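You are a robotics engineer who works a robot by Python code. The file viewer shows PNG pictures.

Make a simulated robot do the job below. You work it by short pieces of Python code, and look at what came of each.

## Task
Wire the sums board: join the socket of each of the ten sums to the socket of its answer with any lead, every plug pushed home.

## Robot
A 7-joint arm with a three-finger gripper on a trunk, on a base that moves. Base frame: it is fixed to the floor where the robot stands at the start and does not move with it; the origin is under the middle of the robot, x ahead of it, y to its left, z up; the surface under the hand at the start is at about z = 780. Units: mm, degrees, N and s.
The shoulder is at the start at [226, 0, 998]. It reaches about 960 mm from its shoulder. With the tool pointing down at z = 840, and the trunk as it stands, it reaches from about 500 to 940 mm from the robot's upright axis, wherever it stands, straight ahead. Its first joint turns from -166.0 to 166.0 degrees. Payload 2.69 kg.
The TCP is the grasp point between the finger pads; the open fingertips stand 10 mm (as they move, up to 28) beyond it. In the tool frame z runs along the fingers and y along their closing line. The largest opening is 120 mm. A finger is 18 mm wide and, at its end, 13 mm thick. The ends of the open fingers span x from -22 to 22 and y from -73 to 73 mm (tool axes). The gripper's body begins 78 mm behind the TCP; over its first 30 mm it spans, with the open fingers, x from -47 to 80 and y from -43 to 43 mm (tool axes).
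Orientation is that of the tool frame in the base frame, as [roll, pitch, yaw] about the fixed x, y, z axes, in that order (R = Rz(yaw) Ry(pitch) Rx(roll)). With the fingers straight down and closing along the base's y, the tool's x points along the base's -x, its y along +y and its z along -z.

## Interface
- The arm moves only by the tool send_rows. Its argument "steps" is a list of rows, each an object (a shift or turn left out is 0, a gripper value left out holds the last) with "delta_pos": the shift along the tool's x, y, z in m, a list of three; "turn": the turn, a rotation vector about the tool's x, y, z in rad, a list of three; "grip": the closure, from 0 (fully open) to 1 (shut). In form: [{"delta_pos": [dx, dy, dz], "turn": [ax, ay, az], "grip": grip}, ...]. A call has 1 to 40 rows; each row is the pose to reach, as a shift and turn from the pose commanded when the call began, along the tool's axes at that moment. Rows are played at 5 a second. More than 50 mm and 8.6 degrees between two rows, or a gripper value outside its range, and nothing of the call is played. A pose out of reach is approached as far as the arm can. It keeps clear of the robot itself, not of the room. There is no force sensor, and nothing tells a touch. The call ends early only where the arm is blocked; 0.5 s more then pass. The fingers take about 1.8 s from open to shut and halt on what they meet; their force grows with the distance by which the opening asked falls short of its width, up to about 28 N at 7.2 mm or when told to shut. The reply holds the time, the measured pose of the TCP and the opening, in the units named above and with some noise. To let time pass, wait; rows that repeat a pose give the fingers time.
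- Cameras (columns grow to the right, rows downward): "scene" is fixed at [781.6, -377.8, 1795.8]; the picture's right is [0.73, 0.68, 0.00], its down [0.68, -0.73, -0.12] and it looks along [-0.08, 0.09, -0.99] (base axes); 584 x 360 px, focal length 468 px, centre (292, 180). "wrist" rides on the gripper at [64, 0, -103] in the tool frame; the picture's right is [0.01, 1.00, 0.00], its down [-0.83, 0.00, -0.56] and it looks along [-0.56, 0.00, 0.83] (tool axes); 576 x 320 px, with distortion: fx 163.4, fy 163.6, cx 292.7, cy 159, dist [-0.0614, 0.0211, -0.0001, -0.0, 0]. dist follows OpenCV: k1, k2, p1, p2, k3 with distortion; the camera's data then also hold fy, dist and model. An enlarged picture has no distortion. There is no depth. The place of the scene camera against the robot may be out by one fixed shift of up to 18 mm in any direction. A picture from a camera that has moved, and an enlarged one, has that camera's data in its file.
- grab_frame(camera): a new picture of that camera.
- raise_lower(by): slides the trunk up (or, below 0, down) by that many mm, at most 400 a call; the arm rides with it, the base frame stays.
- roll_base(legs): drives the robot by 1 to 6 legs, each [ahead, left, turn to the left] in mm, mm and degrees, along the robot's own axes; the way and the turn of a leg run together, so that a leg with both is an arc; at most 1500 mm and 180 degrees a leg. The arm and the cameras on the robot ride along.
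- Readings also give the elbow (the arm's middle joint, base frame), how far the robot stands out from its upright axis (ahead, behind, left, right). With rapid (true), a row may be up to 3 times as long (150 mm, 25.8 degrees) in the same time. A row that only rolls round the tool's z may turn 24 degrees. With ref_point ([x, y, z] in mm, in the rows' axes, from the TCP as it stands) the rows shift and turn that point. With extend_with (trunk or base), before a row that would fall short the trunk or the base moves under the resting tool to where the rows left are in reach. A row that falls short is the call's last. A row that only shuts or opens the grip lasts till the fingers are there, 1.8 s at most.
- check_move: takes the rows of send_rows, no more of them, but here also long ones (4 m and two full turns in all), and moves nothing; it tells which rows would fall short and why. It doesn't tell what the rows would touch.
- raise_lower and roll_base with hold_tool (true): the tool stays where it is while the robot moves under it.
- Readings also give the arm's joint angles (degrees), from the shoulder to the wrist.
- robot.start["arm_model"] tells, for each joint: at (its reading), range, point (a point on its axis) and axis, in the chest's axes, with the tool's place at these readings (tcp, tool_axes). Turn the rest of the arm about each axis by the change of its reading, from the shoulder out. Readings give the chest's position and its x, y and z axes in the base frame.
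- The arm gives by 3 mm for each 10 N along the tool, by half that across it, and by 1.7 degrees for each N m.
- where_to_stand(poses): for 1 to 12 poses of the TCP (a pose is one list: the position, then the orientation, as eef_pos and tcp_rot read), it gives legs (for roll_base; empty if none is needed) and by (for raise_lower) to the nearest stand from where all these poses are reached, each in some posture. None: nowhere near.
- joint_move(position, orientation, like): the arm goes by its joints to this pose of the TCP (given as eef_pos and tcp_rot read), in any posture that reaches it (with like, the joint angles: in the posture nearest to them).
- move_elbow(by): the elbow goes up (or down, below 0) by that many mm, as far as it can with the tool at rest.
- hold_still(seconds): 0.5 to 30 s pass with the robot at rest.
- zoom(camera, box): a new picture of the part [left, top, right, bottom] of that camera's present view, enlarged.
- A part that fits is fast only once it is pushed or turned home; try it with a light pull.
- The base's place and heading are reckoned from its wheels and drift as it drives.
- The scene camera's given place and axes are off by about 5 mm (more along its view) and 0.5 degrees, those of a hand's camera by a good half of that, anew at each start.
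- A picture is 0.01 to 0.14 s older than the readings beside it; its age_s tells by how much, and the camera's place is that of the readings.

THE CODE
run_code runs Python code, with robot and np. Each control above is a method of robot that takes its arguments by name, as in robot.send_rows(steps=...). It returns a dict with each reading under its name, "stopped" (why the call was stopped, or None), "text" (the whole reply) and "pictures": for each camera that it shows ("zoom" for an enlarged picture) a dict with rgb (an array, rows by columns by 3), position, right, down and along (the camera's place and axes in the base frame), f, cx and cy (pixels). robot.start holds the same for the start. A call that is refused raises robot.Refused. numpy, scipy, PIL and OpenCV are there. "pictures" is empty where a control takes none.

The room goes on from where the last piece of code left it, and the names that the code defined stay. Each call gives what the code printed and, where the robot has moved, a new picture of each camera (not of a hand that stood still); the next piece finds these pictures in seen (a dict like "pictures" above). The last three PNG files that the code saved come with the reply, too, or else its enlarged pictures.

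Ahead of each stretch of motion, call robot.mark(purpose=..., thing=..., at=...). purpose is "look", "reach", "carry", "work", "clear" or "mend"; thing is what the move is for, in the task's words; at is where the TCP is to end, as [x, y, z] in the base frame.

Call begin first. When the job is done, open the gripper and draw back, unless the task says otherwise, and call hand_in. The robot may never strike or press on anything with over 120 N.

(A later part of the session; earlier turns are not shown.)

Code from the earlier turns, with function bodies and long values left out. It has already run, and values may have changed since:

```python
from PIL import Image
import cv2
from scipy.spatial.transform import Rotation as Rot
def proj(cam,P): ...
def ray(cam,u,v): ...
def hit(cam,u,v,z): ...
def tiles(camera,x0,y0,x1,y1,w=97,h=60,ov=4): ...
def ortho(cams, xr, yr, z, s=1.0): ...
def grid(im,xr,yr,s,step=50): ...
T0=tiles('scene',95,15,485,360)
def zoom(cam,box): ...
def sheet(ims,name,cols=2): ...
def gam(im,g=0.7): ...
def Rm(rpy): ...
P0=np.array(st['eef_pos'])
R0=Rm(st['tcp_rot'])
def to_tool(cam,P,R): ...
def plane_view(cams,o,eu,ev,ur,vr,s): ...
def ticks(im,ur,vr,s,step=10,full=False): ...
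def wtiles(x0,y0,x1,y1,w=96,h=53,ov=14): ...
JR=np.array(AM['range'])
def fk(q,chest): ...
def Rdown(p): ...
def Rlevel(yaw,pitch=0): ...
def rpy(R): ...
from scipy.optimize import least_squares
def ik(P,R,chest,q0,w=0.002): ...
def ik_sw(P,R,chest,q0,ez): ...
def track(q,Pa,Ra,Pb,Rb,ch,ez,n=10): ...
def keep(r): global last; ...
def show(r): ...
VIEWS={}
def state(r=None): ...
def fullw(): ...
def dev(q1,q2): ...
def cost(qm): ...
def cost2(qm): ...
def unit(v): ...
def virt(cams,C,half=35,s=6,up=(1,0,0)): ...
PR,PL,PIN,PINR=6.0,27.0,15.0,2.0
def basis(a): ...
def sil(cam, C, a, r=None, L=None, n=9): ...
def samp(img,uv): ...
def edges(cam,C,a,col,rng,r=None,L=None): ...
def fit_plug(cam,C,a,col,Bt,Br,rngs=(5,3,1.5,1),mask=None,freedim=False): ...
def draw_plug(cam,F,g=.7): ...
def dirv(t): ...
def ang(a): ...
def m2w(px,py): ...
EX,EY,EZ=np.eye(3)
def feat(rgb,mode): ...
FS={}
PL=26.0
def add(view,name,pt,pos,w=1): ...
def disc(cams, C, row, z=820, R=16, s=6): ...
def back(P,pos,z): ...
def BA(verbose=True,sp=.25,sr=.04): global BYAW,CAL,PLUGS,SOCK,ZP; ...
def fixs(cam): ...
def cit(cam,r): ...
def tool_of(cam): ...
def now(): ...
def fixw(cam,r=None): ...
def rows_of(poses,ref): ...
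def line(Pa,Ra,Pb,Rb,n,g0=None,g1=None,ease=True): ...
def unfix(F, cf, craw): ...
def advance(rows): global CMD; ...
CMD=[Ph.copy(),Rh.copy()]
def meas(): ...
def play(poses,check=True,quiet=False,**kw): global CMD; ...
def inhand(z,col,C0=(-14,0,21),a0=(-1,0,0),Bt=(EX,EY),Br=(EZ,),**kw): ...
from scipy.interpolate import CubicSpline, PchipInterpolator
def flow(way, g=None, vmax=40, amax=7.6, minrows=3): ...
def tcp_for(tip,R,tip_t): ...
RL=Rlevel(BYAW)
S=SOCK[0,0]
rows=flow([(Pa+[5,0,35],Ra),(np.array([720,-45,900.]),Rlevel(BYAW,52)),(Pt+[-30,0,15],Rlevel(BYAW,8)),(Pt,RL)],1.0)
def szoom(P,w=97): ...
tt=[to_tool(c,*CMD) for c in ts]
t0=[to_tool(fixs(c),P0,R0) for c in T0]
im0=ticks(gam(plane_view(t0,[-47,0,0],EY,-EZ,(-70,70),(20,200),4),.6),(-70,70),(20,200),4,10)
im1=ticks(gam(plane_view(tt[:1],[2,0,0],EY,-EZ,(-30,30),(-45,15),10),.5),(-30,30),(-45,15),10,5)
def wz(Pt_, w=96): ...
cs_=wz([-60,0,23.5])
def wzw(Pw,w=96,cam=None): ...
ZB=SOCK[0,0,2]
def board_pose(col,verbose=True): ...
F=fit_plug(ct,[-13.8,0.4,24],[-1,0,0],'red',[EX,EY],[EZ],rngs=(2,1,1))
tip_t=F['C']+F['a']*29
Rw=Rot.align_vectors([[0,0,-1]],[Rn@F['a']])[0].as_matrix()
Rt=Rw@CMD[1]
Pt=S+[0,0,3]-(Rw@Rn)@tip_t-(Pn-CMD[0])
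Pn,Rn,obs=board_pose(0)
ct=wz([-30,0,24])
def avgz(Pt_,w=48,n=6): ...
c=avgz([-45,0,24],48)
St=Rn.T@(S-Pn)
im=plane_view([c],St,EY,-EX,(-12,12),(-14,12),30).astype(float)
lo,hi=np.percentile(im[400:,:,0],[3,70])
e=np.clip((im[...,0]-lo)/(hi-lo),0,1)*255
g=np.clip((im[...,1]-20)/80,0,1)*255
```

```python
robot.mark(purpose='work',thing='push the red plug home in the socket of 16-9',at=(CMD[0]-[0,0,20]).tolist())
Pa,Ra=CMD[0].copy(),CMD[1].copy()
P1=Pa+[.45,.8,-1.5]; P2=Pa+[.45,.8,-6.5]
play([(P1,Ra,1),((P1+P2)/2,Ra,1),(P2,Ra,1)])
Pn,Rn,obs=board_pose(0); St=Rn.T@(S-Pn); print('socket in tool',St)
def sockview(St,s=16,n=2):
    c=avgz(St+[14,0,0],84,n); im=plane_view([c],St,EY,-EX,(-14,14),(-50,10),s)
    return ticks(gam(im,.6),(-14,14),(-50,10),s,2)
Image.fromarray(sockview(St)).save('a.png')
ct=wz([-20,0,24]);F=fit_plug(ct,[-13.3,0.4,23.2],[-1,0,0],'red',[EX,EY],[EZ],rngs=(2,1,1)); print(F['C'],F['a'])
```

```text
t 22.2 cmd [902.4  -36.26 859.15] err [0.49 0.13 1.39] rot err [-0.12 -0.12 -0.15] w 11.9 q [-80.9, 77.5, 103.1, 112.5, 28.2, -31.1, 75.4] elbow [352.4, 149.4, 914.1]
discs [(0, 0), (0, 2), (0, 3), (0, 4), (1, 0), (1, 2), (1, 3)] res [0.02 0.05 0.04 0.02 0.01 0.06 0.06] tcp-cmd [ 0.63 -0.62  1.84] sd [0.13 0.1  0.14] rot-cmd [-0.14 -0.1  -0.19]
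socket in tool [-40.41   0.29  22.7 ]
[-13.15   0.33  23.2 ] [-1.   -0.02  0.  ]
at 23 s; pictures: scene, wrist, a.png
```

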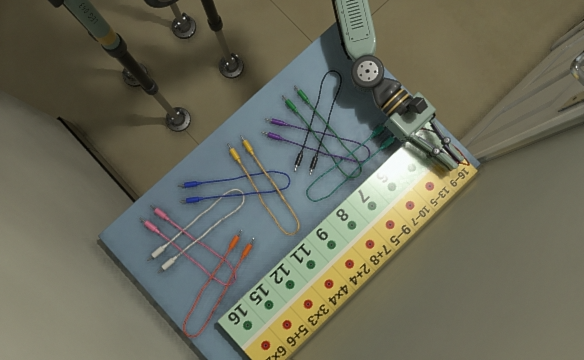

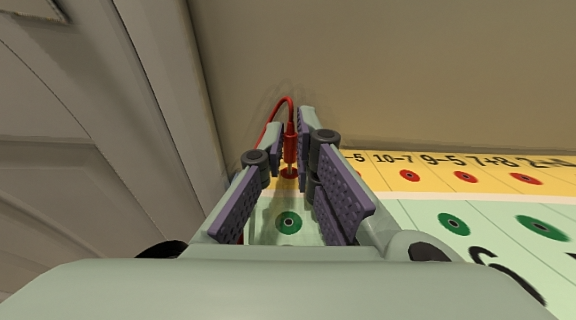

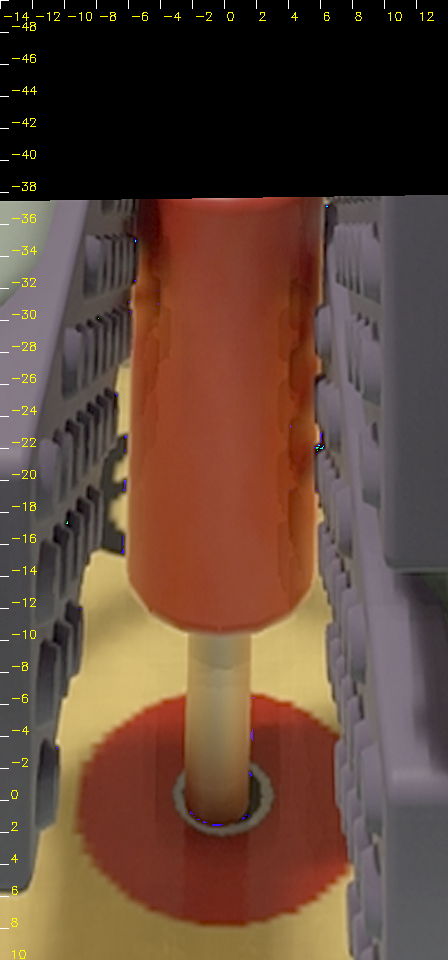

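```python
def gam(im,g=0.7): return (255*(np.clip(im,0,255)/255.)**g).astype(np.uint8)
def avgz(Pt_,w=48,n=6):
    cs=[wz(Pt_,w) for i in range(n)]; c=dict(cs[0]); c['rgb']=np.mean([x['rgb'] for x in cs],0).astype(np.uint8); return c
Pa,Ra=CMD[0].copy(),CMD[1].copy()
play(line(Pa,Ra,Pa+[0,-.2,-6],Ra,3,1,1))
Pn,Rn,obs=board_pose(0); St=Rn.T@(S-Pn); print('socket in tool',St)
Image.fromarray(sockview(St)).save('a.png')
ct=wz([-20,0,24]);F=fit_plug(ct,[-13.3,0.4,23.2],[-1,0,0],'red',[EX,EY],[EZ],rngs=(2,1,1)); print(F['C'],F['a'])
```

```text
t 23.6 cmd [902.4  -36.46 853.15] err [ 1.41 -0.36  1.2 ] rot err [-0.24 -0.18 -0.23] w 11.9 q [-81.0, 76.4, 103.3, 112.1, 29.4, -30.7, 75.3] elbow [353.6, 151.6, 906.9]
discs [(0, 2), (0, 3), (0, 4), (1, 0), (1, 2), (1, 3)] res [0.06 0.04 0.01 0.01 0.03 0.06] tcp-cmd [ 0.54 -0.81  1.82] sd [0.14 0.1  0.15] rot-cmd [-0.27 -0.16 -0.26]
socket in tool [-34.41  -0.09  22.72]
[-13.34   0.38  23.2 ] [-1.   -0.03  0.  ]
at 24 s; pictures: scene, wrist, a.png
```

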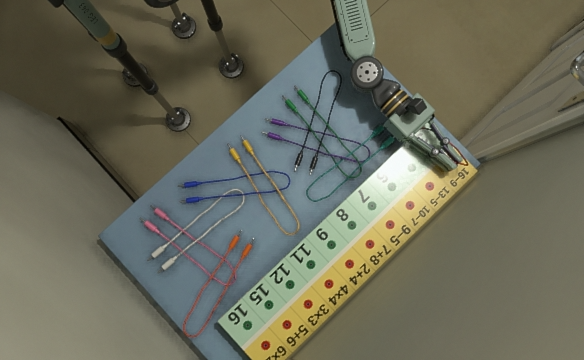

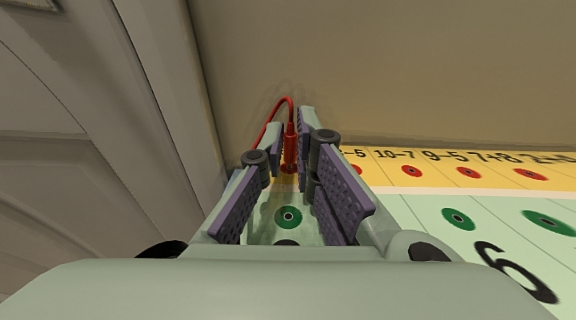

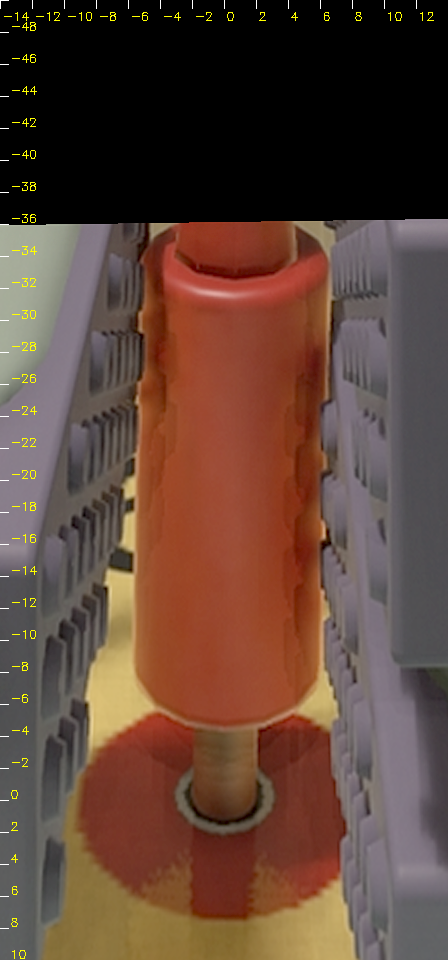

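```python
Pa,Ra=CMD[0].copy(),CMD[1].copy()
play(line(Pa,Ra,Pa+[0,0,-10.7],Ra,4,1,1))
Pn,Rn,obs=board_pose(0); St=Rn.T@(S-Pn); print('socket in tool',St)
i1=sockview(St)
ct=wz([-20,0,24]);F=fit_plug(ct,[-13.3,0.4,23.2],[-1,0,0],'red',[EX,EY],[EZ],rngs=(2,1,1)); print(F['C'],F['a'])
Image.fromarray(i1).save('a.png')
```

```text
t 24.7 cmd [902.4  -36.46 842.45] err [0.52 0.02 5.13] rot err [-0.1  -0.55 -0.17] w 11.9 q [-81.2, 74.6, 103.5, 111.4, 31.5, -30.2, 75.1] elbow [350.0, 145.7, 897.8]
discs [(0, 2), (0, 3), (0, 4), (1, 0), (1, 2), (1, 3)] res [0.04 0.02 0.03 0.02 0.05 0.03] tcp-cmd [ 0.17 -0.87  5.29] sd [0.14 0.1  0.15] rot-cmd [-0.17 -0.56 -0.24]
socket in tool [-27.34   0.06  22.9 ]
[-13.57   0.33  23.2 ] [-1.   -0.03  0.  ]
at 25 s; pictures: scene, wrist, a.png
```

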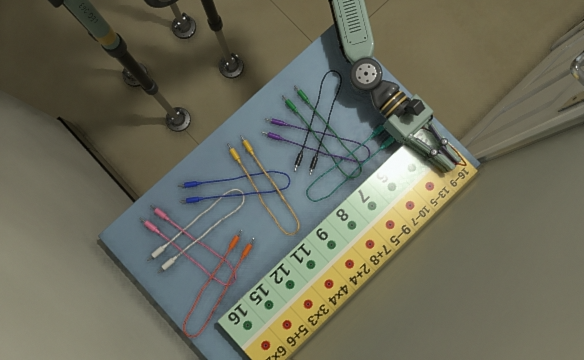

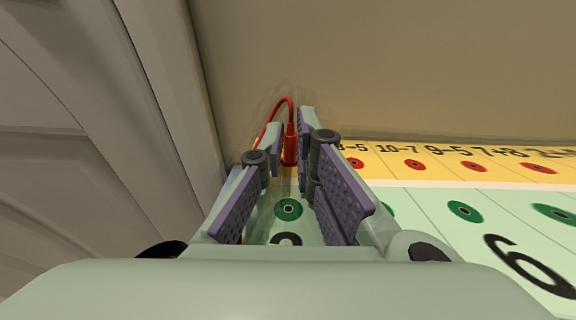

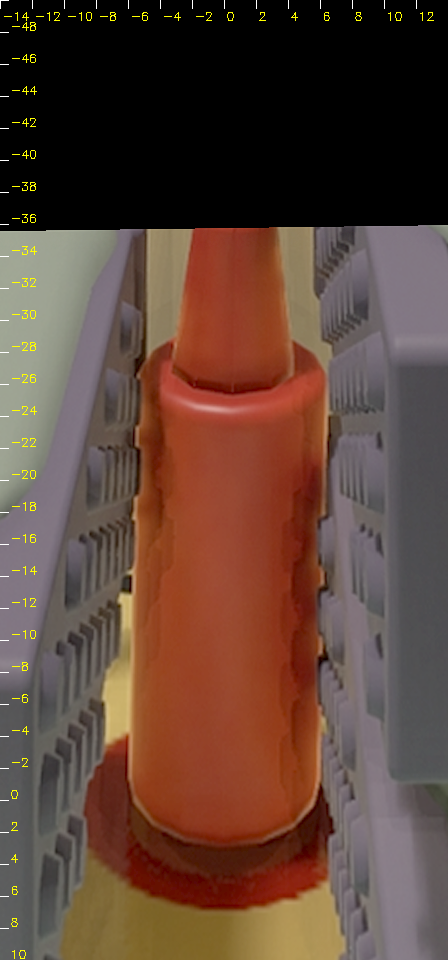

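```python
Pa,Ra=CMD[0].copy(),CMD[1].copy()
play(line(Pa,Ra,Pa+[0,0,-3],Ra,2,1,1))
Pn,Rn,obs=board_pose(0); St=Rn.T@(S-Pn); print('socket in tool',St)
i2=sockview(St)
ct=wz([-20,0,24]);F=fit_plug(ct,[-13.3,0.4,23.2],[-1,0,0],'red',[EX,EY],[EZ],rngs=(2,1,1)); print(F['C'],F['a'])
sheet([i1,i2],'a.png')
```

```text
t 25.3 cmd [902.4  -36.46 839.45] err [ 1.3  -0.92  5.08] rot err [-0.04 -0.51 -0.2 ] w 11.9 q [-81.1, 74.5, 103.7, 111.3, 31.6, -30.2, 75.2] elbow [350.5, 144.7, 898.8]
discs [(0, 2), (0, 3), (0, 4), (1, 0), (1, 2)] res [0.02 0.03 0.01 0.02 0.04] tcp-cmd [ 0.27 -0.96  6.85] sd [0.14 0.1  0.16] rot-cmd [-0.05 -0.51 -0.26]
socket in tool [-25.87   0.04  22.83]
[-13.8    0.31  23.2 ] [-1.   -0.03  0.  ]
at 25 s; pictures: scene, wrist, a.png
```

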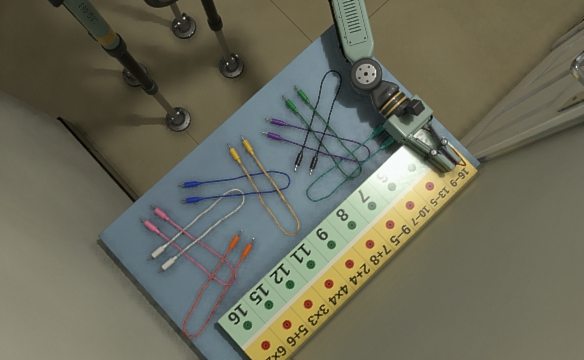

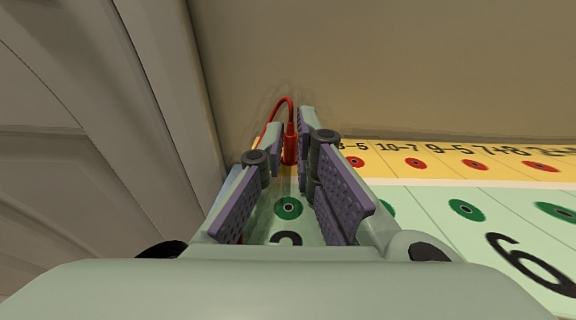

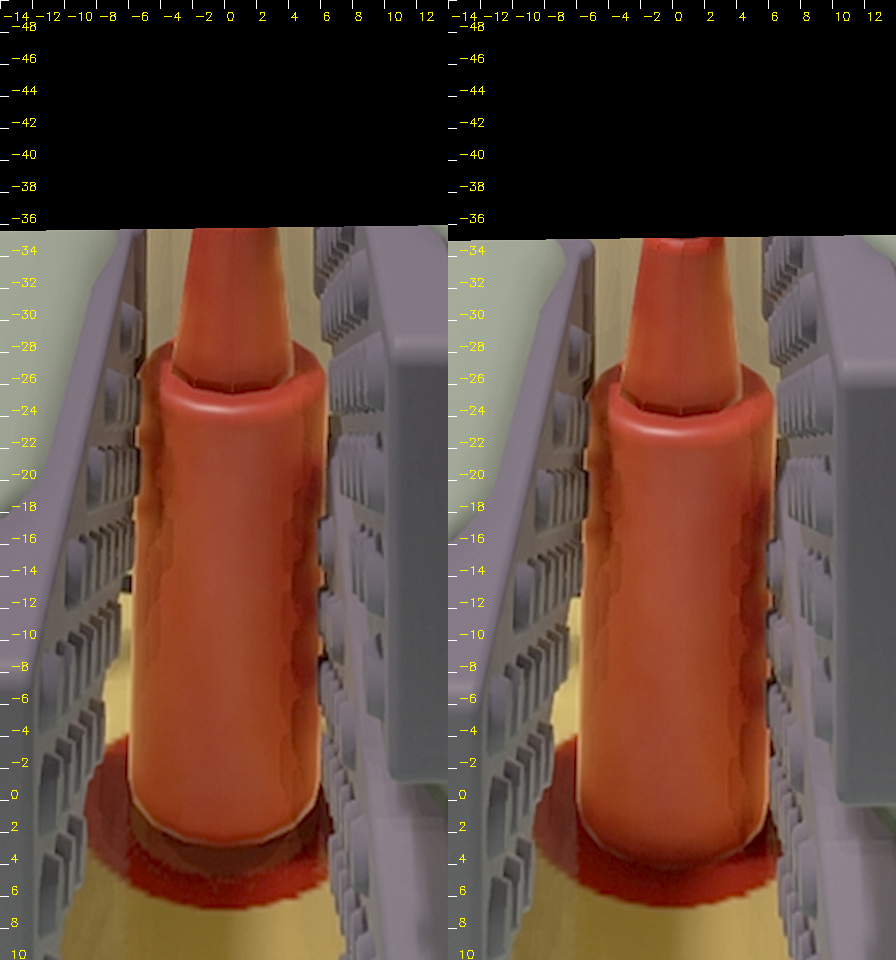

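```python
Pa,Ra=CMD[0].copy(),CMD[1].copy()
play(line(Pa,Ra,Pa+[0,0,8.0],Ra,3,1,1))
Pn,Rn,obs=board_pose(0); St=Rn.T@(S-Pn); print('socket in tool',St)
i3=sockview(St)
ct=wz([-20,0,24]);F=fit_plug(ct,[-13.3,0.4,23.2],[-1,0,0],'red',[EX,EY],[EZ],rngs=(2,1,1)); print(F['C'],F['a'])
sheet([i2,i3],'a.png')
```

```text
t 26.1 cmd [902.4  -36.46 847.45] err [ 2.17 -1.49 -2.23] rot err [-0.23  0.25 -0.22] w 11.9 q [-81.1, 75.6, 103.8, 111.6, 30.1, -30.5, 75.2] elbow [353.6, 148.9, 904.8]
discs [(0, 1), (0, 2), (0, 3), (0, 4), (1, 0), (1, 2), (1, 3)] res [0.04 0.06 0.02 0.03 0.   0.04 0.04] tcp-cmd [ 0.63 -0.86 -0.87] sd [0.13 0.09 0.14] rot-cmd [-0.25  0.25 -0.27]
socket in tool [-25.86   0.06  22.81]
[-13.84   0.34  23.2 ] [-1.   -0.03  0.  ]
at 26 s; pictures: scene, wrist, a.png
```

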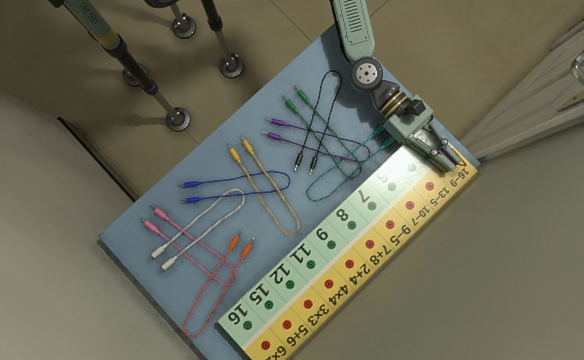

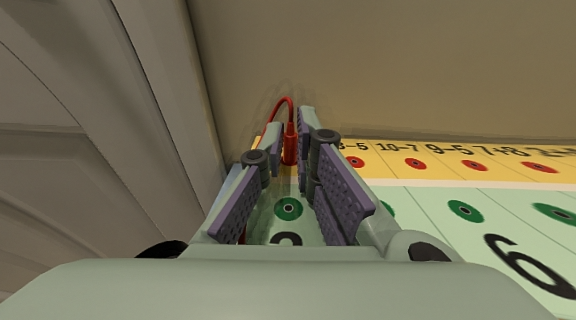

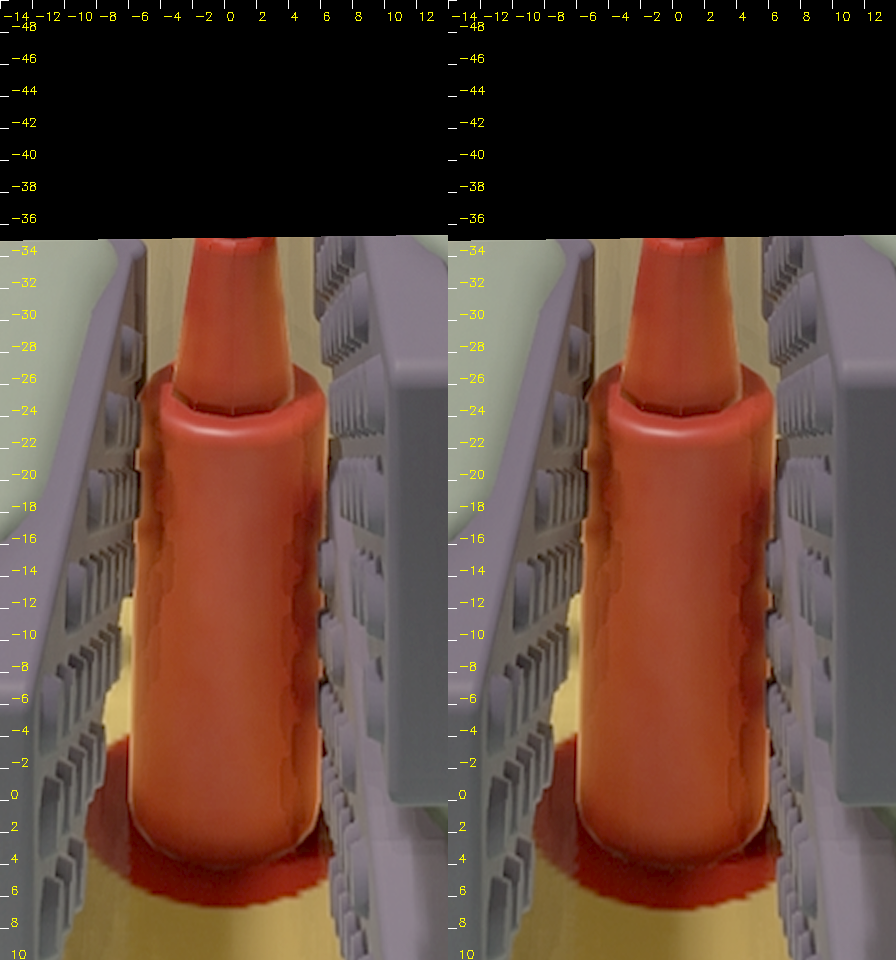

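```python
def fit_multi(cams,C,a,col,rngs=(2,1.2,.8),masks=None,prior=None):
    C=np.array(C,float); a=unit(a)
    for rng in rngs:
        E=[edges(c,C,a,col,rng) for c in cams]
        e1=unit(np.cross(EZ,a)); e2=np.cross(a,e1)
        def pose(x): return C+x[:3],unit(a+.05*(x[3]*e1+x[4]*e2))
        def f(x):
            C2,a2=pose(x); out=[]
            for j,(c,(uv,w,kind)) in enumerate(zip(cams,E)):
                w=np.clip(w,0,1)*(w>.3)
                pts,nrm,_=sil(c,C2,a2,PR+x[5+2*j],PL+x[6+2*j]); p,_=proj(c,pts); n=proj(c,pts+nrm*.1)[0]-p; n/=np.linalg.norm(n,axis=1)[:,None]
                out.append(((uv-p)*n).sum(1)*np.linalg.norm(C-c['position'])/c['f']*w)
            return np.r_[np.concatenate(out),x[:5]*.01,x[5:]*.2]
        s=least_squares(f,np.zeros(5+2*len(cams)),loss='soft_l1',f_scale=.15); C,a=pose(s.x)
    return dict(C=C,a=a,r=PR,L=PL,rms=np.sqrt((s.fun**2).mean()))
TS=[fixs(c) for c in T0]; V1=[fixw(c) for c in VIEWS['v1']['tiles']]
for k in ['teal_n','teal_f','red_r','yellow_l','blue_l','blue_r','white_f','white_n','pink_l','pink_r','green_l','purple_r']:
    C=PLUGS[k]; F=fit_multi([virt(TS,C,32,4),virt(V1,C,32,4)],C,FS[k]['a'],k.split('_')[0])
    print(k,F['C'],round(ang(F['a']),1),'pitch',round(np.degrees(np.arcsin(F['a'][2])),1),round(F['rms'],2))
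def Rpt(theta,pitch,yaw=None):
    # hand pitched 'pitch' below level toward the board; theta = pin heading it would have when straight down
    R=Rlevel(BYAW,pitch); return R@Rot.from_rotvec([0,0,-np.radians(theta-180-BYAW)]).as_matrix()
print(np.abs(Rpt(84,90)-Rdown(84)).max())
```

```text
teal_n [762.75 -73.49 787.57] 84.5 pitch -3.2 0.1
teal_f [796.04 -77.86 788.53] 84.3 pitch -7.4 0.09
red_r [592.3  -17.87 787.29] -178.9 pitch 2.0 0.07
yellow_l [ 577.78 -296.23  787.64] 166.3 pitch 0.6 0.12
blue_l [ 547.4  -441.59  787.5 ] -128.9 pitch -0.2 0.1
blue_r [ 574.06 -462.87  787.67] -129.0 pitch -0.5 0.1
white_f [ 632.66 -594.65  787.71] -95.7 pitch -1.4 0.05
white_n [ 599.15 -591.81  787.45] -96.2 pitch -0.3 0.06
pink_l [ 545.06 -530.8   788.15] -173.7 pitch -2.3 0.1
pink_r [ 548.56 -564.4   787.83] -173.7 pitch 2.2 0.11
green_l [ 586.67 -129.95  787.77] 172.1 pitch 2.3 0.06
purple_r [ 604.61 -241.02  787.05] -156.4 pitch 0.8 0.08
2.220446049250313e-16
at 26 s; pictures: none, as the robot has not moved
```

```python
def jac(q,ch):
    p,R,pts,ax=fk(q,ch); return p,R,np.vstack([np.cross(ax,p-pts).T/1000,ax.T]),pts
def sim(q,poses,ch,W=None,sub=3,P0_=None):
    q=np.array(q,float); W=np.ones(7) if W is None else W; out=[]
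    p,R,_,_=jac(q,ch); off=np.zeros(3) if P0_ is None else p-P0_
    for Pn_,Rn_,g in poses:
        for it in range(6):
            p,R,J,pts=jac(q,ch); e=np.r_[(Pn_+off-p)/1000,Rot.from_matrix(Rn_@R.T).as_rotvec()]*(.34,.5,1,1,1,1)[it]
            JW=J/W; q=q+np.degrees(JW.T@np.linalg.solve(JW@J.T+1e-6*np.eye(6),e))
        out.append(np.r_[q,fk(q,ch)[2][3]])
    return np.array(out)
ch=np.array([165.3,-189.8,999.5])
o=sim([-90.6,92.4,83.8,127.3,-95.7,-93.2,143.1],rows,ch); print(o[-1])
print(o[::2].round())
```

```text
[-81.49  50.46  81.15 114.59 -11.56 -29.03 140.17 341.39  83.04 774.52]
[[ -90.   94.   81.  126.  -98.  -95.  143.  299.  169. 1029.]
 [ -92.   94.   74.  129.  -96.  -90.  143.  286.  170. 1032.]
 [ -91.   91.   72.  131.  -87.  -82.  142.  290.  171. 1017.]
 [ -91.   86.   74.  132.  -73.  -73.  141.  294.  171.  986.]
 [ -91.   79.   78.  132.  -57.  -63.  140.  297.  166.  939.]
 [ -89.   70.   81.  128.  -39.  -52.  139.  308.  149.  880.]
 [ -84.   58.   82.  121.  -21.  -38.  139.  330.  114.  814.]
 [ -81.   50.   81.  115.  -12.  -29.  140.  341.   83.  775.]]
at 26 s; pictures: none, as the robot has not moved
```

```python
def pflow(way,start=None,vmax=40,amax=7.8,minrows=3):
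    # way: list of (P, theta, pitch, grip); orientation is interpolated in (theta, pitch), with any small rest blended out
    P_s,R_s,th_s,pi_s,g_s=start
    Rres=Rot.from_matrix(R_s@Rpt(th_s,pi_s).T).as_rotvec()
    K=np.array([np.r_[P_s,th_s,pi_s,g_s,Rres]]+[np.r_[w[0],w[1],w[2],w[3],(w[4] if len(w)>4 else np.zeros(3))] for w in way],float)
    seg=np.maximum(np.maximum(np.linalg.norm(np.diff(K[:,:3],axis=0),axis=1)/vmax,np.hypot(np.diff(K[:,3]),np.diff(K[:,4]))/amax),.3)
    T=np.r_[0,np.cumsum(seg)]; cs=PchipInterpolator(T,K); tt=np.linspace(0,T[-1],500); k=cs(tt)
    def RR(x): return Rot.from_rotvec(x[6:9]).as_matrix()@Rpt(x[3],x[4])
    rr=Rot.from_matrix([RR(x) for x in k])
    ds=np.maximum(np.linalg.norm(np.diff(k[:,:3],axis=0),axis=1)/vmax,np.degrees((rr[:-1].inv()*rr[1:]).magnitude())/amax)
    ds=np.maximum(ds,np.diff(tt)*.6)
    Sx=np.r_[0,np.cumsum(ds)]; n=max(int(np.ceil(Sx[-1]+1.5)),minrows)
    w=np.ones(n); w[0]=.55; w[-1]=.3
    if n>2: w[-2]=.7
    t=np.clip(np.interp(np.cumsum(w)/w.sum()*Sx[-1],Sx,tt),0,T[-1])
    return [(cs(x)[:3],RR(cs(x)),float(cs(x)[5])) for x in t]
TH0=180+BYAW
def report(poses,q=None,every=3):
    o=sim(last['joint angles'] if q is None else q,poses,ch)
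    m=np.minimum(o[:,:7]-JR[:,0],JR[:,1]-o[:,:7]).min(0)
    print('rows',len(poses),'end q',o[-1,:7].round(),'elbow',o[-1,7:].round(),'elbow z',o[:,9].min().round(),o[:,9].max().round(),'margins',m.round(),'min|q6|',np.abs(o[:,5]).min().round())
    return o
UB=dirv(BYAW); VB=np.array([UB[1],-UB[0],0])
GO=.835
Pa,Ra=CMD[0].copy(),CMD[1].copy()
C=np.array([762.75,-73.6,787.6]); th=84.3+360
Pg=np.r_[C[:2],809+20]+Rdown(th)[:,0]*13.5
way=[(Pa-UB*42+[0,0,12],TH0,0,GO),(Pa-UB*75+[0,-10,65],TH0+15,22,GO),(np.array([775,-80,915.]),TH0+130,80,GO),(Pg+[0,0,45],th-25,90,GO),(Pg,th,90,GO)]
out=[(Pa,Ra,GO)]+pflow(way,(Pa,Ra,TH0,0,GO)); o=report(out)
S=SOCK[0,2]; Pt=tcp_for(S+[0,0,6],RL,[-42,0,23])
way=[(Pg+[0,0,25],th-5,90,1),(Pg+[10,-15,80],th-70,88,1),(np.array([830,-130,920.]),TH0+60,55,1),(Pt+[-12,0,30],TH0,10,1),(Pt,TH0,0,1)]
back_=pflow(way,(Pg-[0,0,20],Rdown(th),th,90,1)); o2=report(back_,o[-1,:7])
print(o[::4].round())
```

```text
rows 42 end q [ -30.  146.  156.  101. -162.  -48.  -87.] elbow [ 470.  -87. 1279.] elbow z 903.0 1293.0 margins [ 76. -25.  -9.  19.   2.  58.  84.] min|q6| 10.0
rows 41 end q [-59. 103. 120. 120.  24. -61.  53.] elbow [ 473.  100. 1061.] elbow z 1061.0 1298.0 margins [101. -26.  -8.  21.   2.  54.  87.] min|q6| 14.0
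[[ -81.   76.  104.  112.   30.  -31.   75.  353.  148.  903.]
 [ -88.  102.  102.  128.   -4.  -34.   73.  315.  162. 1067.]
 [ -84.  129.  103.  126.  -49.  -22.   65.  330.   88. 1222.]
 [ -77.  143.  109.  119. -113.  -22.   88.  350.   22. 1280.]
 [ -71.  142.  109.  111. -130.  -40.   75.  373.   15. 1277.]
 [ -62.  144.  116.  105. -140.  -50.   52.  397.   -7. 1283.]
 [ -56.  146.  123.  102. -147.  -54.   26.  411.  -29. 1289.]
 [ -49.  148.  131.  100. -152.  -57.   -1.  423.  -48. 1292.]
 [ -43.  149.  139.   99. -156.  -57.  -29.  435.  -64. 1293.]
 [ -37.  149.  147.   99. -160.  -55.  -57.  447.  -77. 1292.]
 [ -31.  146.  155.  101. -162.  -49.  -84.  468.  -86. 1281.]]
at 26 s; pictures: none, as the robot has not moved
```

```python
def sim(q,poses,ch):
    q=np.array(q,float); out=[]
    for Pn_,Rn_,g in poses:
        for it in range(6):
            p,R,J,pts=jac(q,ch); e=np.r_[(Pn_-p)/1000,Rot.from_matrix(Rn_@R.T).as_rotvec()]*(.34,.5,1,1,1,1)[it]
            W=np.ones(7)
            for k in range(2):
                JW=J/W; dq=np.degrees(JW.T@np.linalg.solve(JW@J.T+1e-6*np.eye(6),e))
                bad=((q+dq>JR[:,1])&(dq>0))|((q+dq<JR[:,0])&(dq<0))
                if not bad.any(): break
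                W[bad]=1e4
            q=q+dq
        out.append(np.r_[q,fk(q,ch)[2][3]])
    return np.array(out)
way=[(Pa-UB*42+[0,0,10],TH0,0,GO),(Pa-UB*75+[0,-8,32],TH0+15,22,GO),(np.array([775,-75,868.]),TH0+90,88,GO),(Pg+[0,0,22],th-25,90,GO),(Pg,th,90,GO)]
out=[(Pa,Ra,GO)]+pflow(way,(Pa,Ra,TH0,0,GO)); o=report(out); print(o[::4].round())
way=[(Pg+[0,0,15],th-5,90,1),(Pg+[5,-10,50],th-70,90,1),(np.array([810,-120,895.]),TH0+60,75,1),(Pt+[-12,0,25],TH0,12,1),(Pt,TH0,0,1)]
back_=pflow(way,(Pg-[0,0,20],Rdown(th),th,90,1)); o2=report(back_,o[-1,:7])
print(robot.check_move(steps=rows_of(out[-40:],CMD))['text'])
```

```text
rows 44 end q [ -59.  124.  111.  101. -122.  -67. -114.] elbow [ 453.   54. 1190.] elbow z 903.0 1196.0 margins [76.  0. 36. 20. 42. 44. 58.] min|q6| 27.0
[[ -81.   76.  104.  112.   30.  -31.   75.  353.  148.  903.]
 [ -87.   97.  105.  127.    1.  -34.   73.  316.  166. 1037.]
 [ -83.  122.  104.  125.  -52.  -27.   76.  339.  114. 1182.]
 [ -76.  124.  100.  114. -101.  -45.   96.  373.   95. 1196.]
 [ -65.  124.  103.  102. -118.  -65.   83.  425.   70. 1194.]
 [ -61.  124.  106.   98. -122.  -71.   56.  443.   59. 1193.]
 [ -61.  124.  106.   99. -122.  -71.   24.  444.   59. 1193.]
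 [ -61.  124.  106.  100. -122.  -71.   -6.  444.   58. 1192.]
 [ -60.  124.  106.  100. -122.  -71.  -37.  445.   58. 1192.]
 [ -60.  124.  106.  100. -122.  -71.  -68.  446.   58. 1192.]
 [ -60.  124.  108.  101. -122.  -69.  -99.  448.   56. 1191.]]
rows 42 end q [-71.  70. 100. 120.  21. -47.  92.] elbow [408. 117. 872.] elbow z 872.0 1192.0 margins [93.  0. 37. 22. 42. 31. 61.] min|q6| 47.0
would fall short: row 28, 29, 30, 31, 32, 33, 34, 35, 36, 37, 38, 39, 40 (row 28: the arm would meet the robot's body; short by 0.0 mm and 125.0 degrees; another posture of the arm reaches the last pose; with extend_with the robot looks for a place from which the rows are in reach)
at 26 s; pictures: scene, wrist
```

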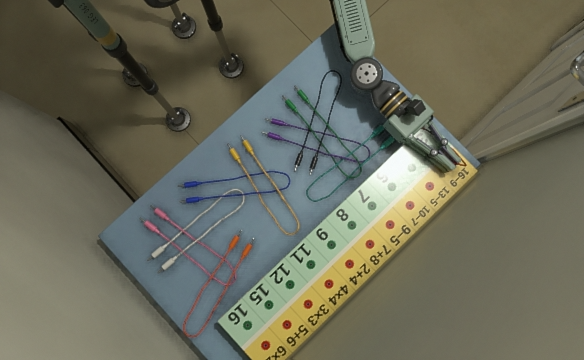

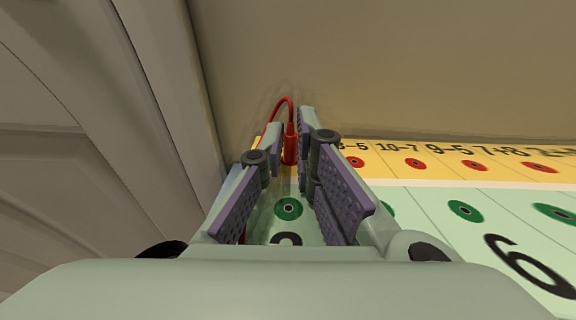

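```python
def rows_of(poses,ref):
    P0_,R0_=ref; out=[]; prev=np.zeros(3)
    for P,R,g in poses:
        v=Rot.from_matrix(R0_.T@R).as_rotvec(); n=np.linalg.norm(v)
        if n>1e-6:
            v2=v*(1-2*np.pi/n)
            if np.linalg.norm(v2-prev)<np.linalg.norm(v-prev): v=v2
        prev=v
        d={'delta_pos':(R0_.T@(P-P0_)/1000).tolist(),'turn':v.tolist()}
        if g is not None: d['grip']=float(np.clip(g,0,1))
        out.append(d)
    return out
way=[(Pa-UB*42+[0,0,10],TH0,0,GO),(Pa-UB*75+[0,-8,32],TH0+15,22,GO),(np.array([775,-75,868.]),TH0+110,88,GO),(Pg+[0,0,18],th-25,90,GO),(Pg,th,90,GO)]
out=[(Pa,Ra,GO)]+pflow(way,(Pa,Ra,TH0,0,GO),amax=8.4); o=report(out)
print(robot.check_move(steps=rows_of(out[-40:],CMD))['text'])
```

```text
rows 40 end q [ -59.  124.  111.  101. -122.  -67. -114.] elbow [ 453.   54. 1190.] elbow z 903.0 1196.0 margins [76.  0. 36. 20. 42. 44. 58.] min|q6| 26.0
every row is in reach
at 26 s; pictures: scene, wrist
```

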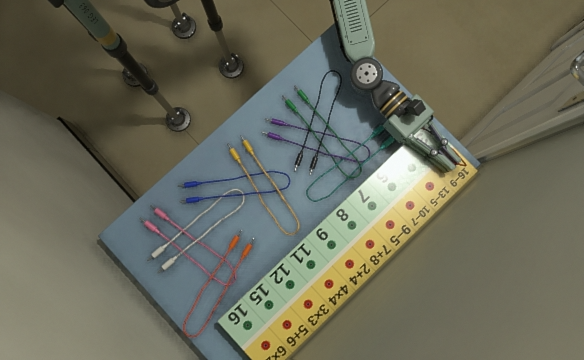

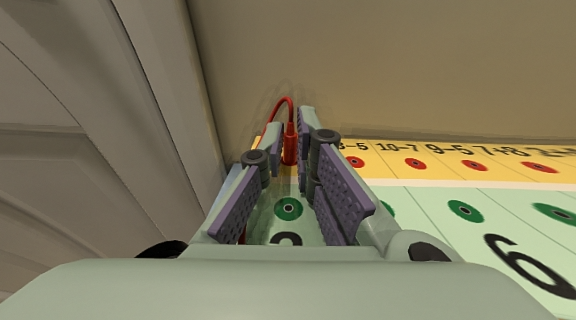

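```python
P1=Pa-UB*55+[0,0,18]
robot.mark(purpose='clear',thing='red plug in the socket of 16-9',at=P1.tolist())
play([(Pa-[0,0,1],Ra,.82)])
play(pflow([(Pa-UB*30+[0,0,5],TH0,0,.82),(P1,TH0+3,6,.82)],(CMD[0],Ra,TH0,0,.82)))
a=zoom('wrist',[220,80,364,200]); b=szoom(SOCK[0,0]+[-60,0,0],160)
sheet([gam(a['rgb']),gam(b['rgb'])],'a.png')
```

```text
t 27.0 cmd [902.4  -36.46 846.45] err [0.12 0.27 0.2 ] rot err [-0.11  0.03  0.11] w 21.5 q [-81.1, 75.7, 103.8, 111.8, 30.1, -30.8, 75.4] elbow [352.3, 145.9, 905.4]
t 28.1 cmd [847.5  -33.2  865.45] err [-0.26 -0.65 -0.42] rot err [ 0.03 -0.28 -0.13] w 21.5 q [-87.9, 85.8, 106.0, 123.4, 18.4, -33.7, 76.0] elbow [312.5, 167.8, 965.2]
at 28 s; pictures: scene, wrist, a.png
```

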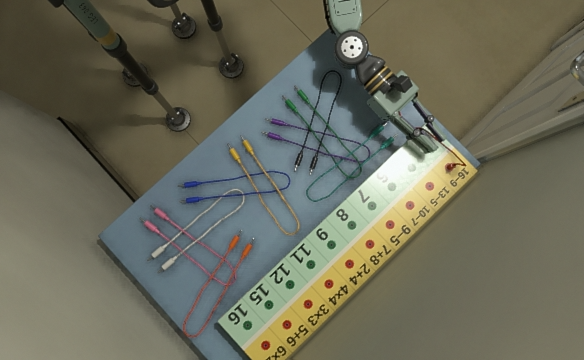

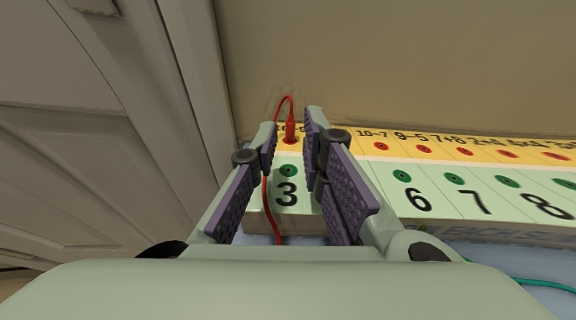

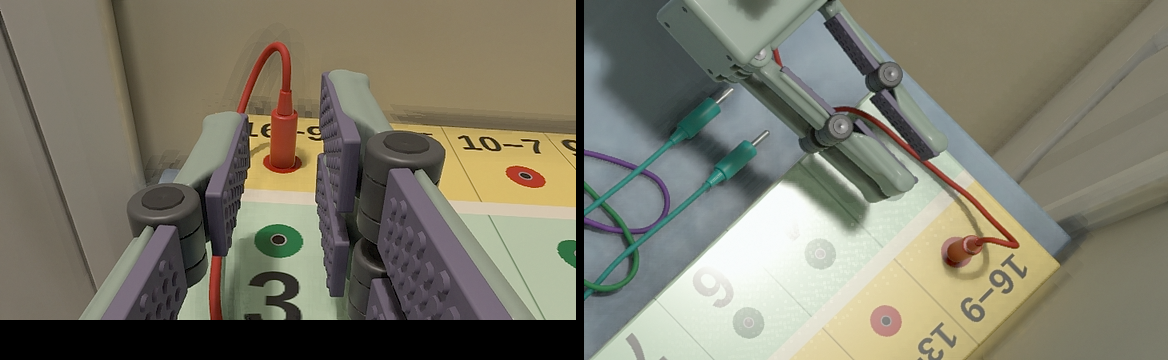

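```python
def scene_plug(C0,th0,col,rngs=(3,2,1),z=None):
    C0=np.array([C0[0],C0[1],ZP if z is None else z]); c=fixs(szoom(C0)); v=virt([c],C0,40,5)
    F=fit_plug(v,C0,dirv(th0),col,[EX,EY],[EZ],rngs=rngs); print('scene fit',F['C'],round(ang(F['a'])%360,1),'rms',round(F['rms'],2))
    return F,draw_plug(v,F)
F,im=scene_plug([762.7,-73.6],84,'teal')
th=ang(F['a'])+360; ZG=809.0
Pg=np.r_[F['C'][:2],ZG+18]+Rdown(th)[:,0]*13.5
robot.mark(purpose='reach',thing='teal lead, first plug',at=(Pg-[0,0,18]).tolist())
Pa,Ra=CMD[0].copy(),CMD[1].copy()
way=[(Pa-UB*22+[0,-10,14],TH0+18,24,.82),(np.array([775,-75,868.]),TH0+110,88,.82),(Pg+[0,0,20],th-25,90,.82),(Pg,th,90,.82)]
out=pflow(way,(Pa,Ra,TH0+3,6,.82),amax=8.4); report(out); play(out)
def pre_look(col,pitch=0,dz=0):
    z0=CMD[0][2]-ZP-dz; ct=wz([-14,0,z0]); a0=[-np.cos(np.radians(pitch)),0,-np.sin(np.radians(pitch))]
    F=fit_plug(ct,[-13.5,0.4,z0],a0,col,[EX,EY],[EZ],rngs=(3,2,1)); G=fit_plug(ct,F['C'],F['a'],col,[EX,EY],[EZ],rngs=(1.5,1),freedim=True)
    print('in tool',F['C'],'yaw',round(np.degrees(np.arctan2(-F['a'][1],-F['a'][0])),1),'rms',round(F['rms'],2),'r,L',round(G['r'],2),round(G['L'],2))
    return F,draw_plug(ct,F,.6)
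Ft,im2=pre_look('teal',-3)
sheet([im,im2],'a.png')
```

```text
scene fit [762.6  -73.85 787.71] 84.6 rms 0.33
rows 37 end q [ -58.  124.  111.  101. -122.  -66. -114.] elbow [ 453.   53. 1190.] elbow z 996.0 1196.0 margins [77.  0. 36. 20. 42. 44. 58.] min|q6| 27.0
t 36.7 cmd [761.34 -87.29 827.  ] err [-0.44 -1.56  1.04] rot err [0.07 0.08 0.19] w 21.5 q [-62.5, 108.6, 95.8, 101.4, -107.2, -81.2, -121.2] elbow [452.5, 94.5, 1108.7]
in tool [-15.02  -0.46  39.29] yaw 0.4 rms 0.29 r,L 5.76 25.47
at 37 s; pictures: scene, wrist, a.png
```

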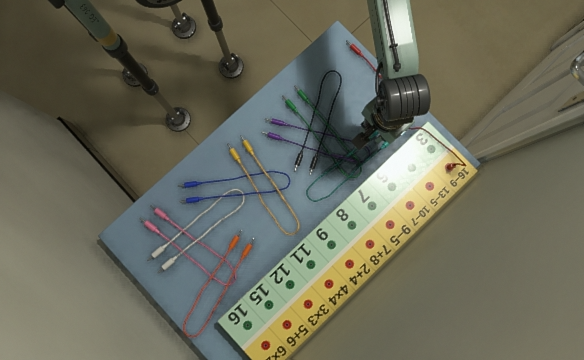

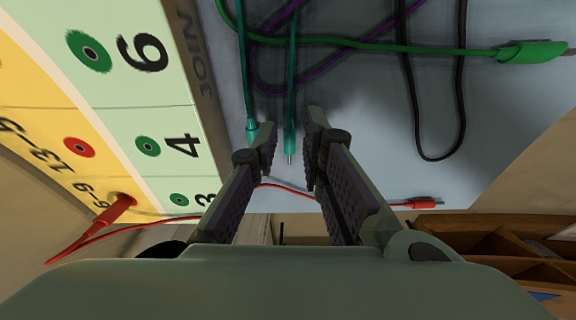

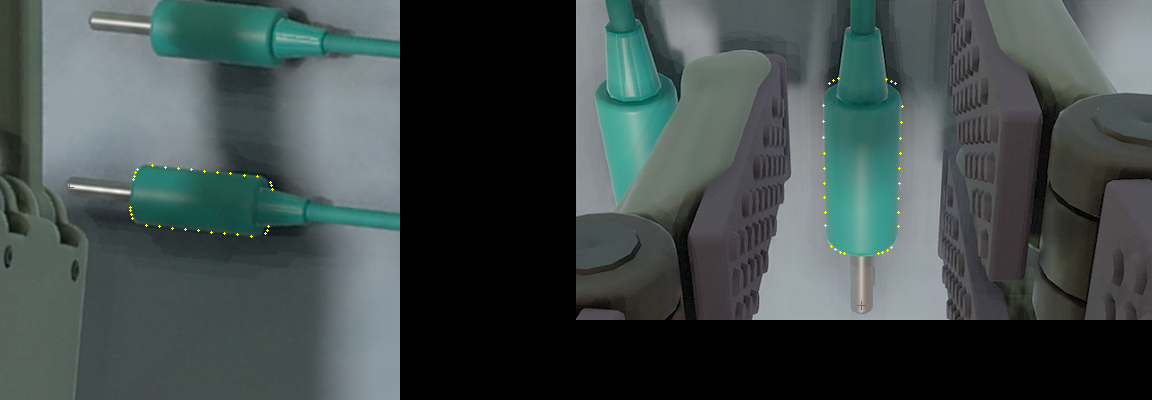

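```python
def grasp(Ft,th,zg=809.0,go=.845,xt=-14.5):
    Pa,Ra=CMD[0].copy(),CMD[1].copy()
    yaw=np.arctan2(-Ft['a'][1],-Ft['a'][0]); Rn_=Ra@Rot.from_rotvec([0,0,yaw if abs(yaw)>.02 else 0]).as_matrix()
    Cw=Pa+Ra@Ft['C']; Pd=Cw-Rn_@np.array([xt,0.4,0]); Pd[2]=zg
    Pm=Pd.copy(); Pm[2]=Pa[2]-(Pa[2]-zg)*.25
    play([(Pm,Rn_,go),(Pd+[0,0,(Pa[2]-zg)*.3],Rn_,go),(Pd+[0,0,1],Rn_,go),(Pd,Rn_,go),(Pd,Rn_,1.0)])
def hand_look(col,z=22.0,pitch=0,x=-14.5):
    ct=wz([-20,0,z]); a0=[-np.cos(np.radians(pitch)),0,-np.sin(np.radians(pitch))]
    F=fit_plug(ct,[x,0.4,z],a0,col,[EX,EY],[EZ],rngs=(3,2,1)); G=fit_plug(ct,F['C'],F['a'],col,[EX,EY],[EZ],rngs=(1.5,1),freedim=True)
    print('in hand',F['C'],F['a'],'rms',round(F['rms'],2),'r,L',round(G['r'],2),round(G['L'],2))
    im=plane_view([avgz([-17,0,z],116,2)],[0,0,z],EY,-EX,(-14,14),(-16,50),12)
    return F,ticks(gam(im,.6),(-14,14),(-16,50),12,2)
grasp(Ft,th)
Fh,im=hand_look('teal',21.5,-3)
Pn,Rn,_=board_pose(1)
Image.fromarray(im).save('a.png')
```

```text
t 38.4 cmd [762.24 -86.85 809.  ] err [ 0.72 -0.01  0.36] rot err [0.12 0.15 0.05] w 12.2 q [-62.1, 107.1, 97.2, 101.4, -105.5, -80.1, -121.5] elbow [458.5, 97.8, 1101.1]
in hand [-14.42   0.31  21.5 ] [-1.   -0.02  0.05] rms 0.29 r,L 5.73 25.46
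discs [(0, 1), (1, 0), (1, 1), (1, 2)] res [0.01 0.02 0.04 0.02] tcp-cmd [ 0.54 -1.25 -0.41] sd [0.16 0.16 0.16] rot-cmd [0.12 0.15 0.03]
at 38 s; pictures: scene, wrist, a.png
```

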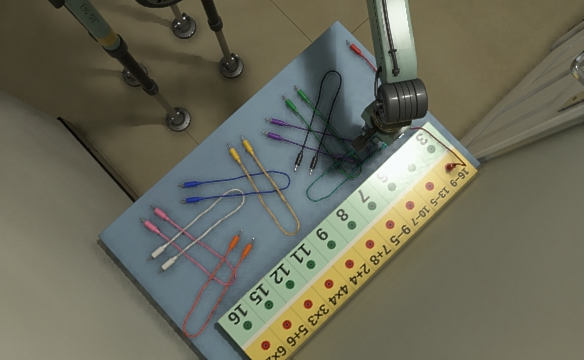

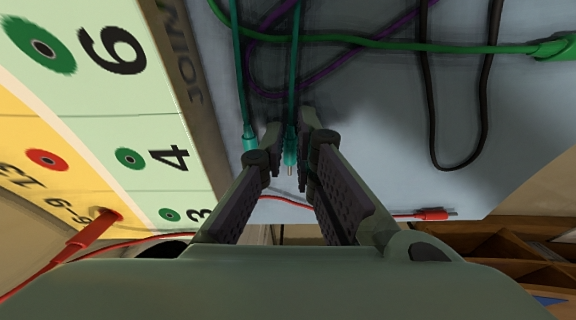

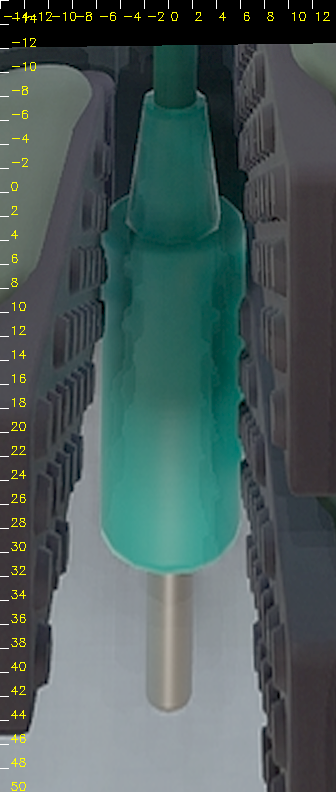

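```python
row,col=0,2; S=SOCK[row,col]
tip_t=np.array([-43.3,-0.2,22.6]); pit=3
Rt=Rpt(TH0,pit); Rt=Rot.from_rotvec(UB*np.radians(-1.0)).as_matrix()@Rt
Pt=tcp_for(S+[0,0,4.5],Rt,tip_t)
robot.mark(purpose='carry',thing='teal plug to the socket of 10-7',at=(Pt-[0,0,20]).tolist())
Pa,Ra=CMD[0].copy(),CMD[1].copy(); rv=UB*np.radians(-1.0)
way=[(Pa+[0,-4,32],th-5,90,1),(Pa+[8,-25,72],th-70,90,1),(np.array([815,-135,900.]),TH0+55,72,1),(Pt+[-10,0,26],TH0,14,1,rv),(Pt,TH0,pit,1,rv)]
out=pflow(way,(Pa,Ra,th,90,1),amax=8.4); report(out); play(out)
def hover_look(S,col,colr,z=22,pitch=0):
    Pn,Rn,obs=board_pose(col); St=Rn.T@(S-Pn); print('socket in tool',St)
    Fh,im=hand_look(colr,z,pitch)
    c=avgz(St+[3,0,0],48,5); up=Rn.T@EZ; rt=Rn.T@VB
    v=plane_view([c],St,rt,-up,(-11,11),(-12,14),28).astype(float)
    ch_=v[...,0] if S[0]>SOCK[1,col,0]+20 else v[...,1]
    e=cv2.GaussianBlur(ch_,(0,0),2); roi=e[14*28+20:19*28,7*28:15*28]; lo,hi=np.percentile(roi,[1,99]); e=np.clip((e-lo+2)/(hi-lo+4),0,1)*255
    sheet([ticks(gam(v),(-11,11),(-12,14),28,1),ticks(np.stack([e,e,e],-1).astype(np.uint8),(-11,11),(-12,14),28,1),im],'a.png',3)
    return Pn,Rn,St,Fh
Pn,Rn,St,Fh=hover_look(S,col,'teal',21.3,-3)
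```

```text
rows 39 end q [-71.  67.  96. 121.  13. -47. 101.] elbow [405. 110. 854.] elbow z 854.0 1114.0 margins [93. 15. 51. 23. 56. 21. 53.] min|q6| 47.0
t 46.6 cmd [ 898.38 -154.92  869.49] err [ 0.37 -0.37  0.18] rot err [-0.17 -0.01 -0.21] w 12.2 q [-71.3, 66.5, 96.0, 120.4, 12.4, -46.1, 101.3] elbow [401.3, 107.0, 853.8]
discs [(0, 1), (0, 2), (0, 4), (0, 5), (0, 6), (1, 0), (1, 2), (1, 4), (1, 5)] res [0.05 0.05 0.03 0.05 0.02 0.02 0.06 0.03 0.04] tcp-cmd [0.07 0.34 0.72] sd [0.11 0.09 0.09] rot-cmd [-0.19  0.02 -0.22]
socket in tool [-48.51  -0.19  22.83]
in hand [-14.15   0.23  21.3 ] [-1.   -0.01  0.05] rms 0.42 r,L 5.58 25.51
at 47 s; pictures: scene, wrist, a.png
```

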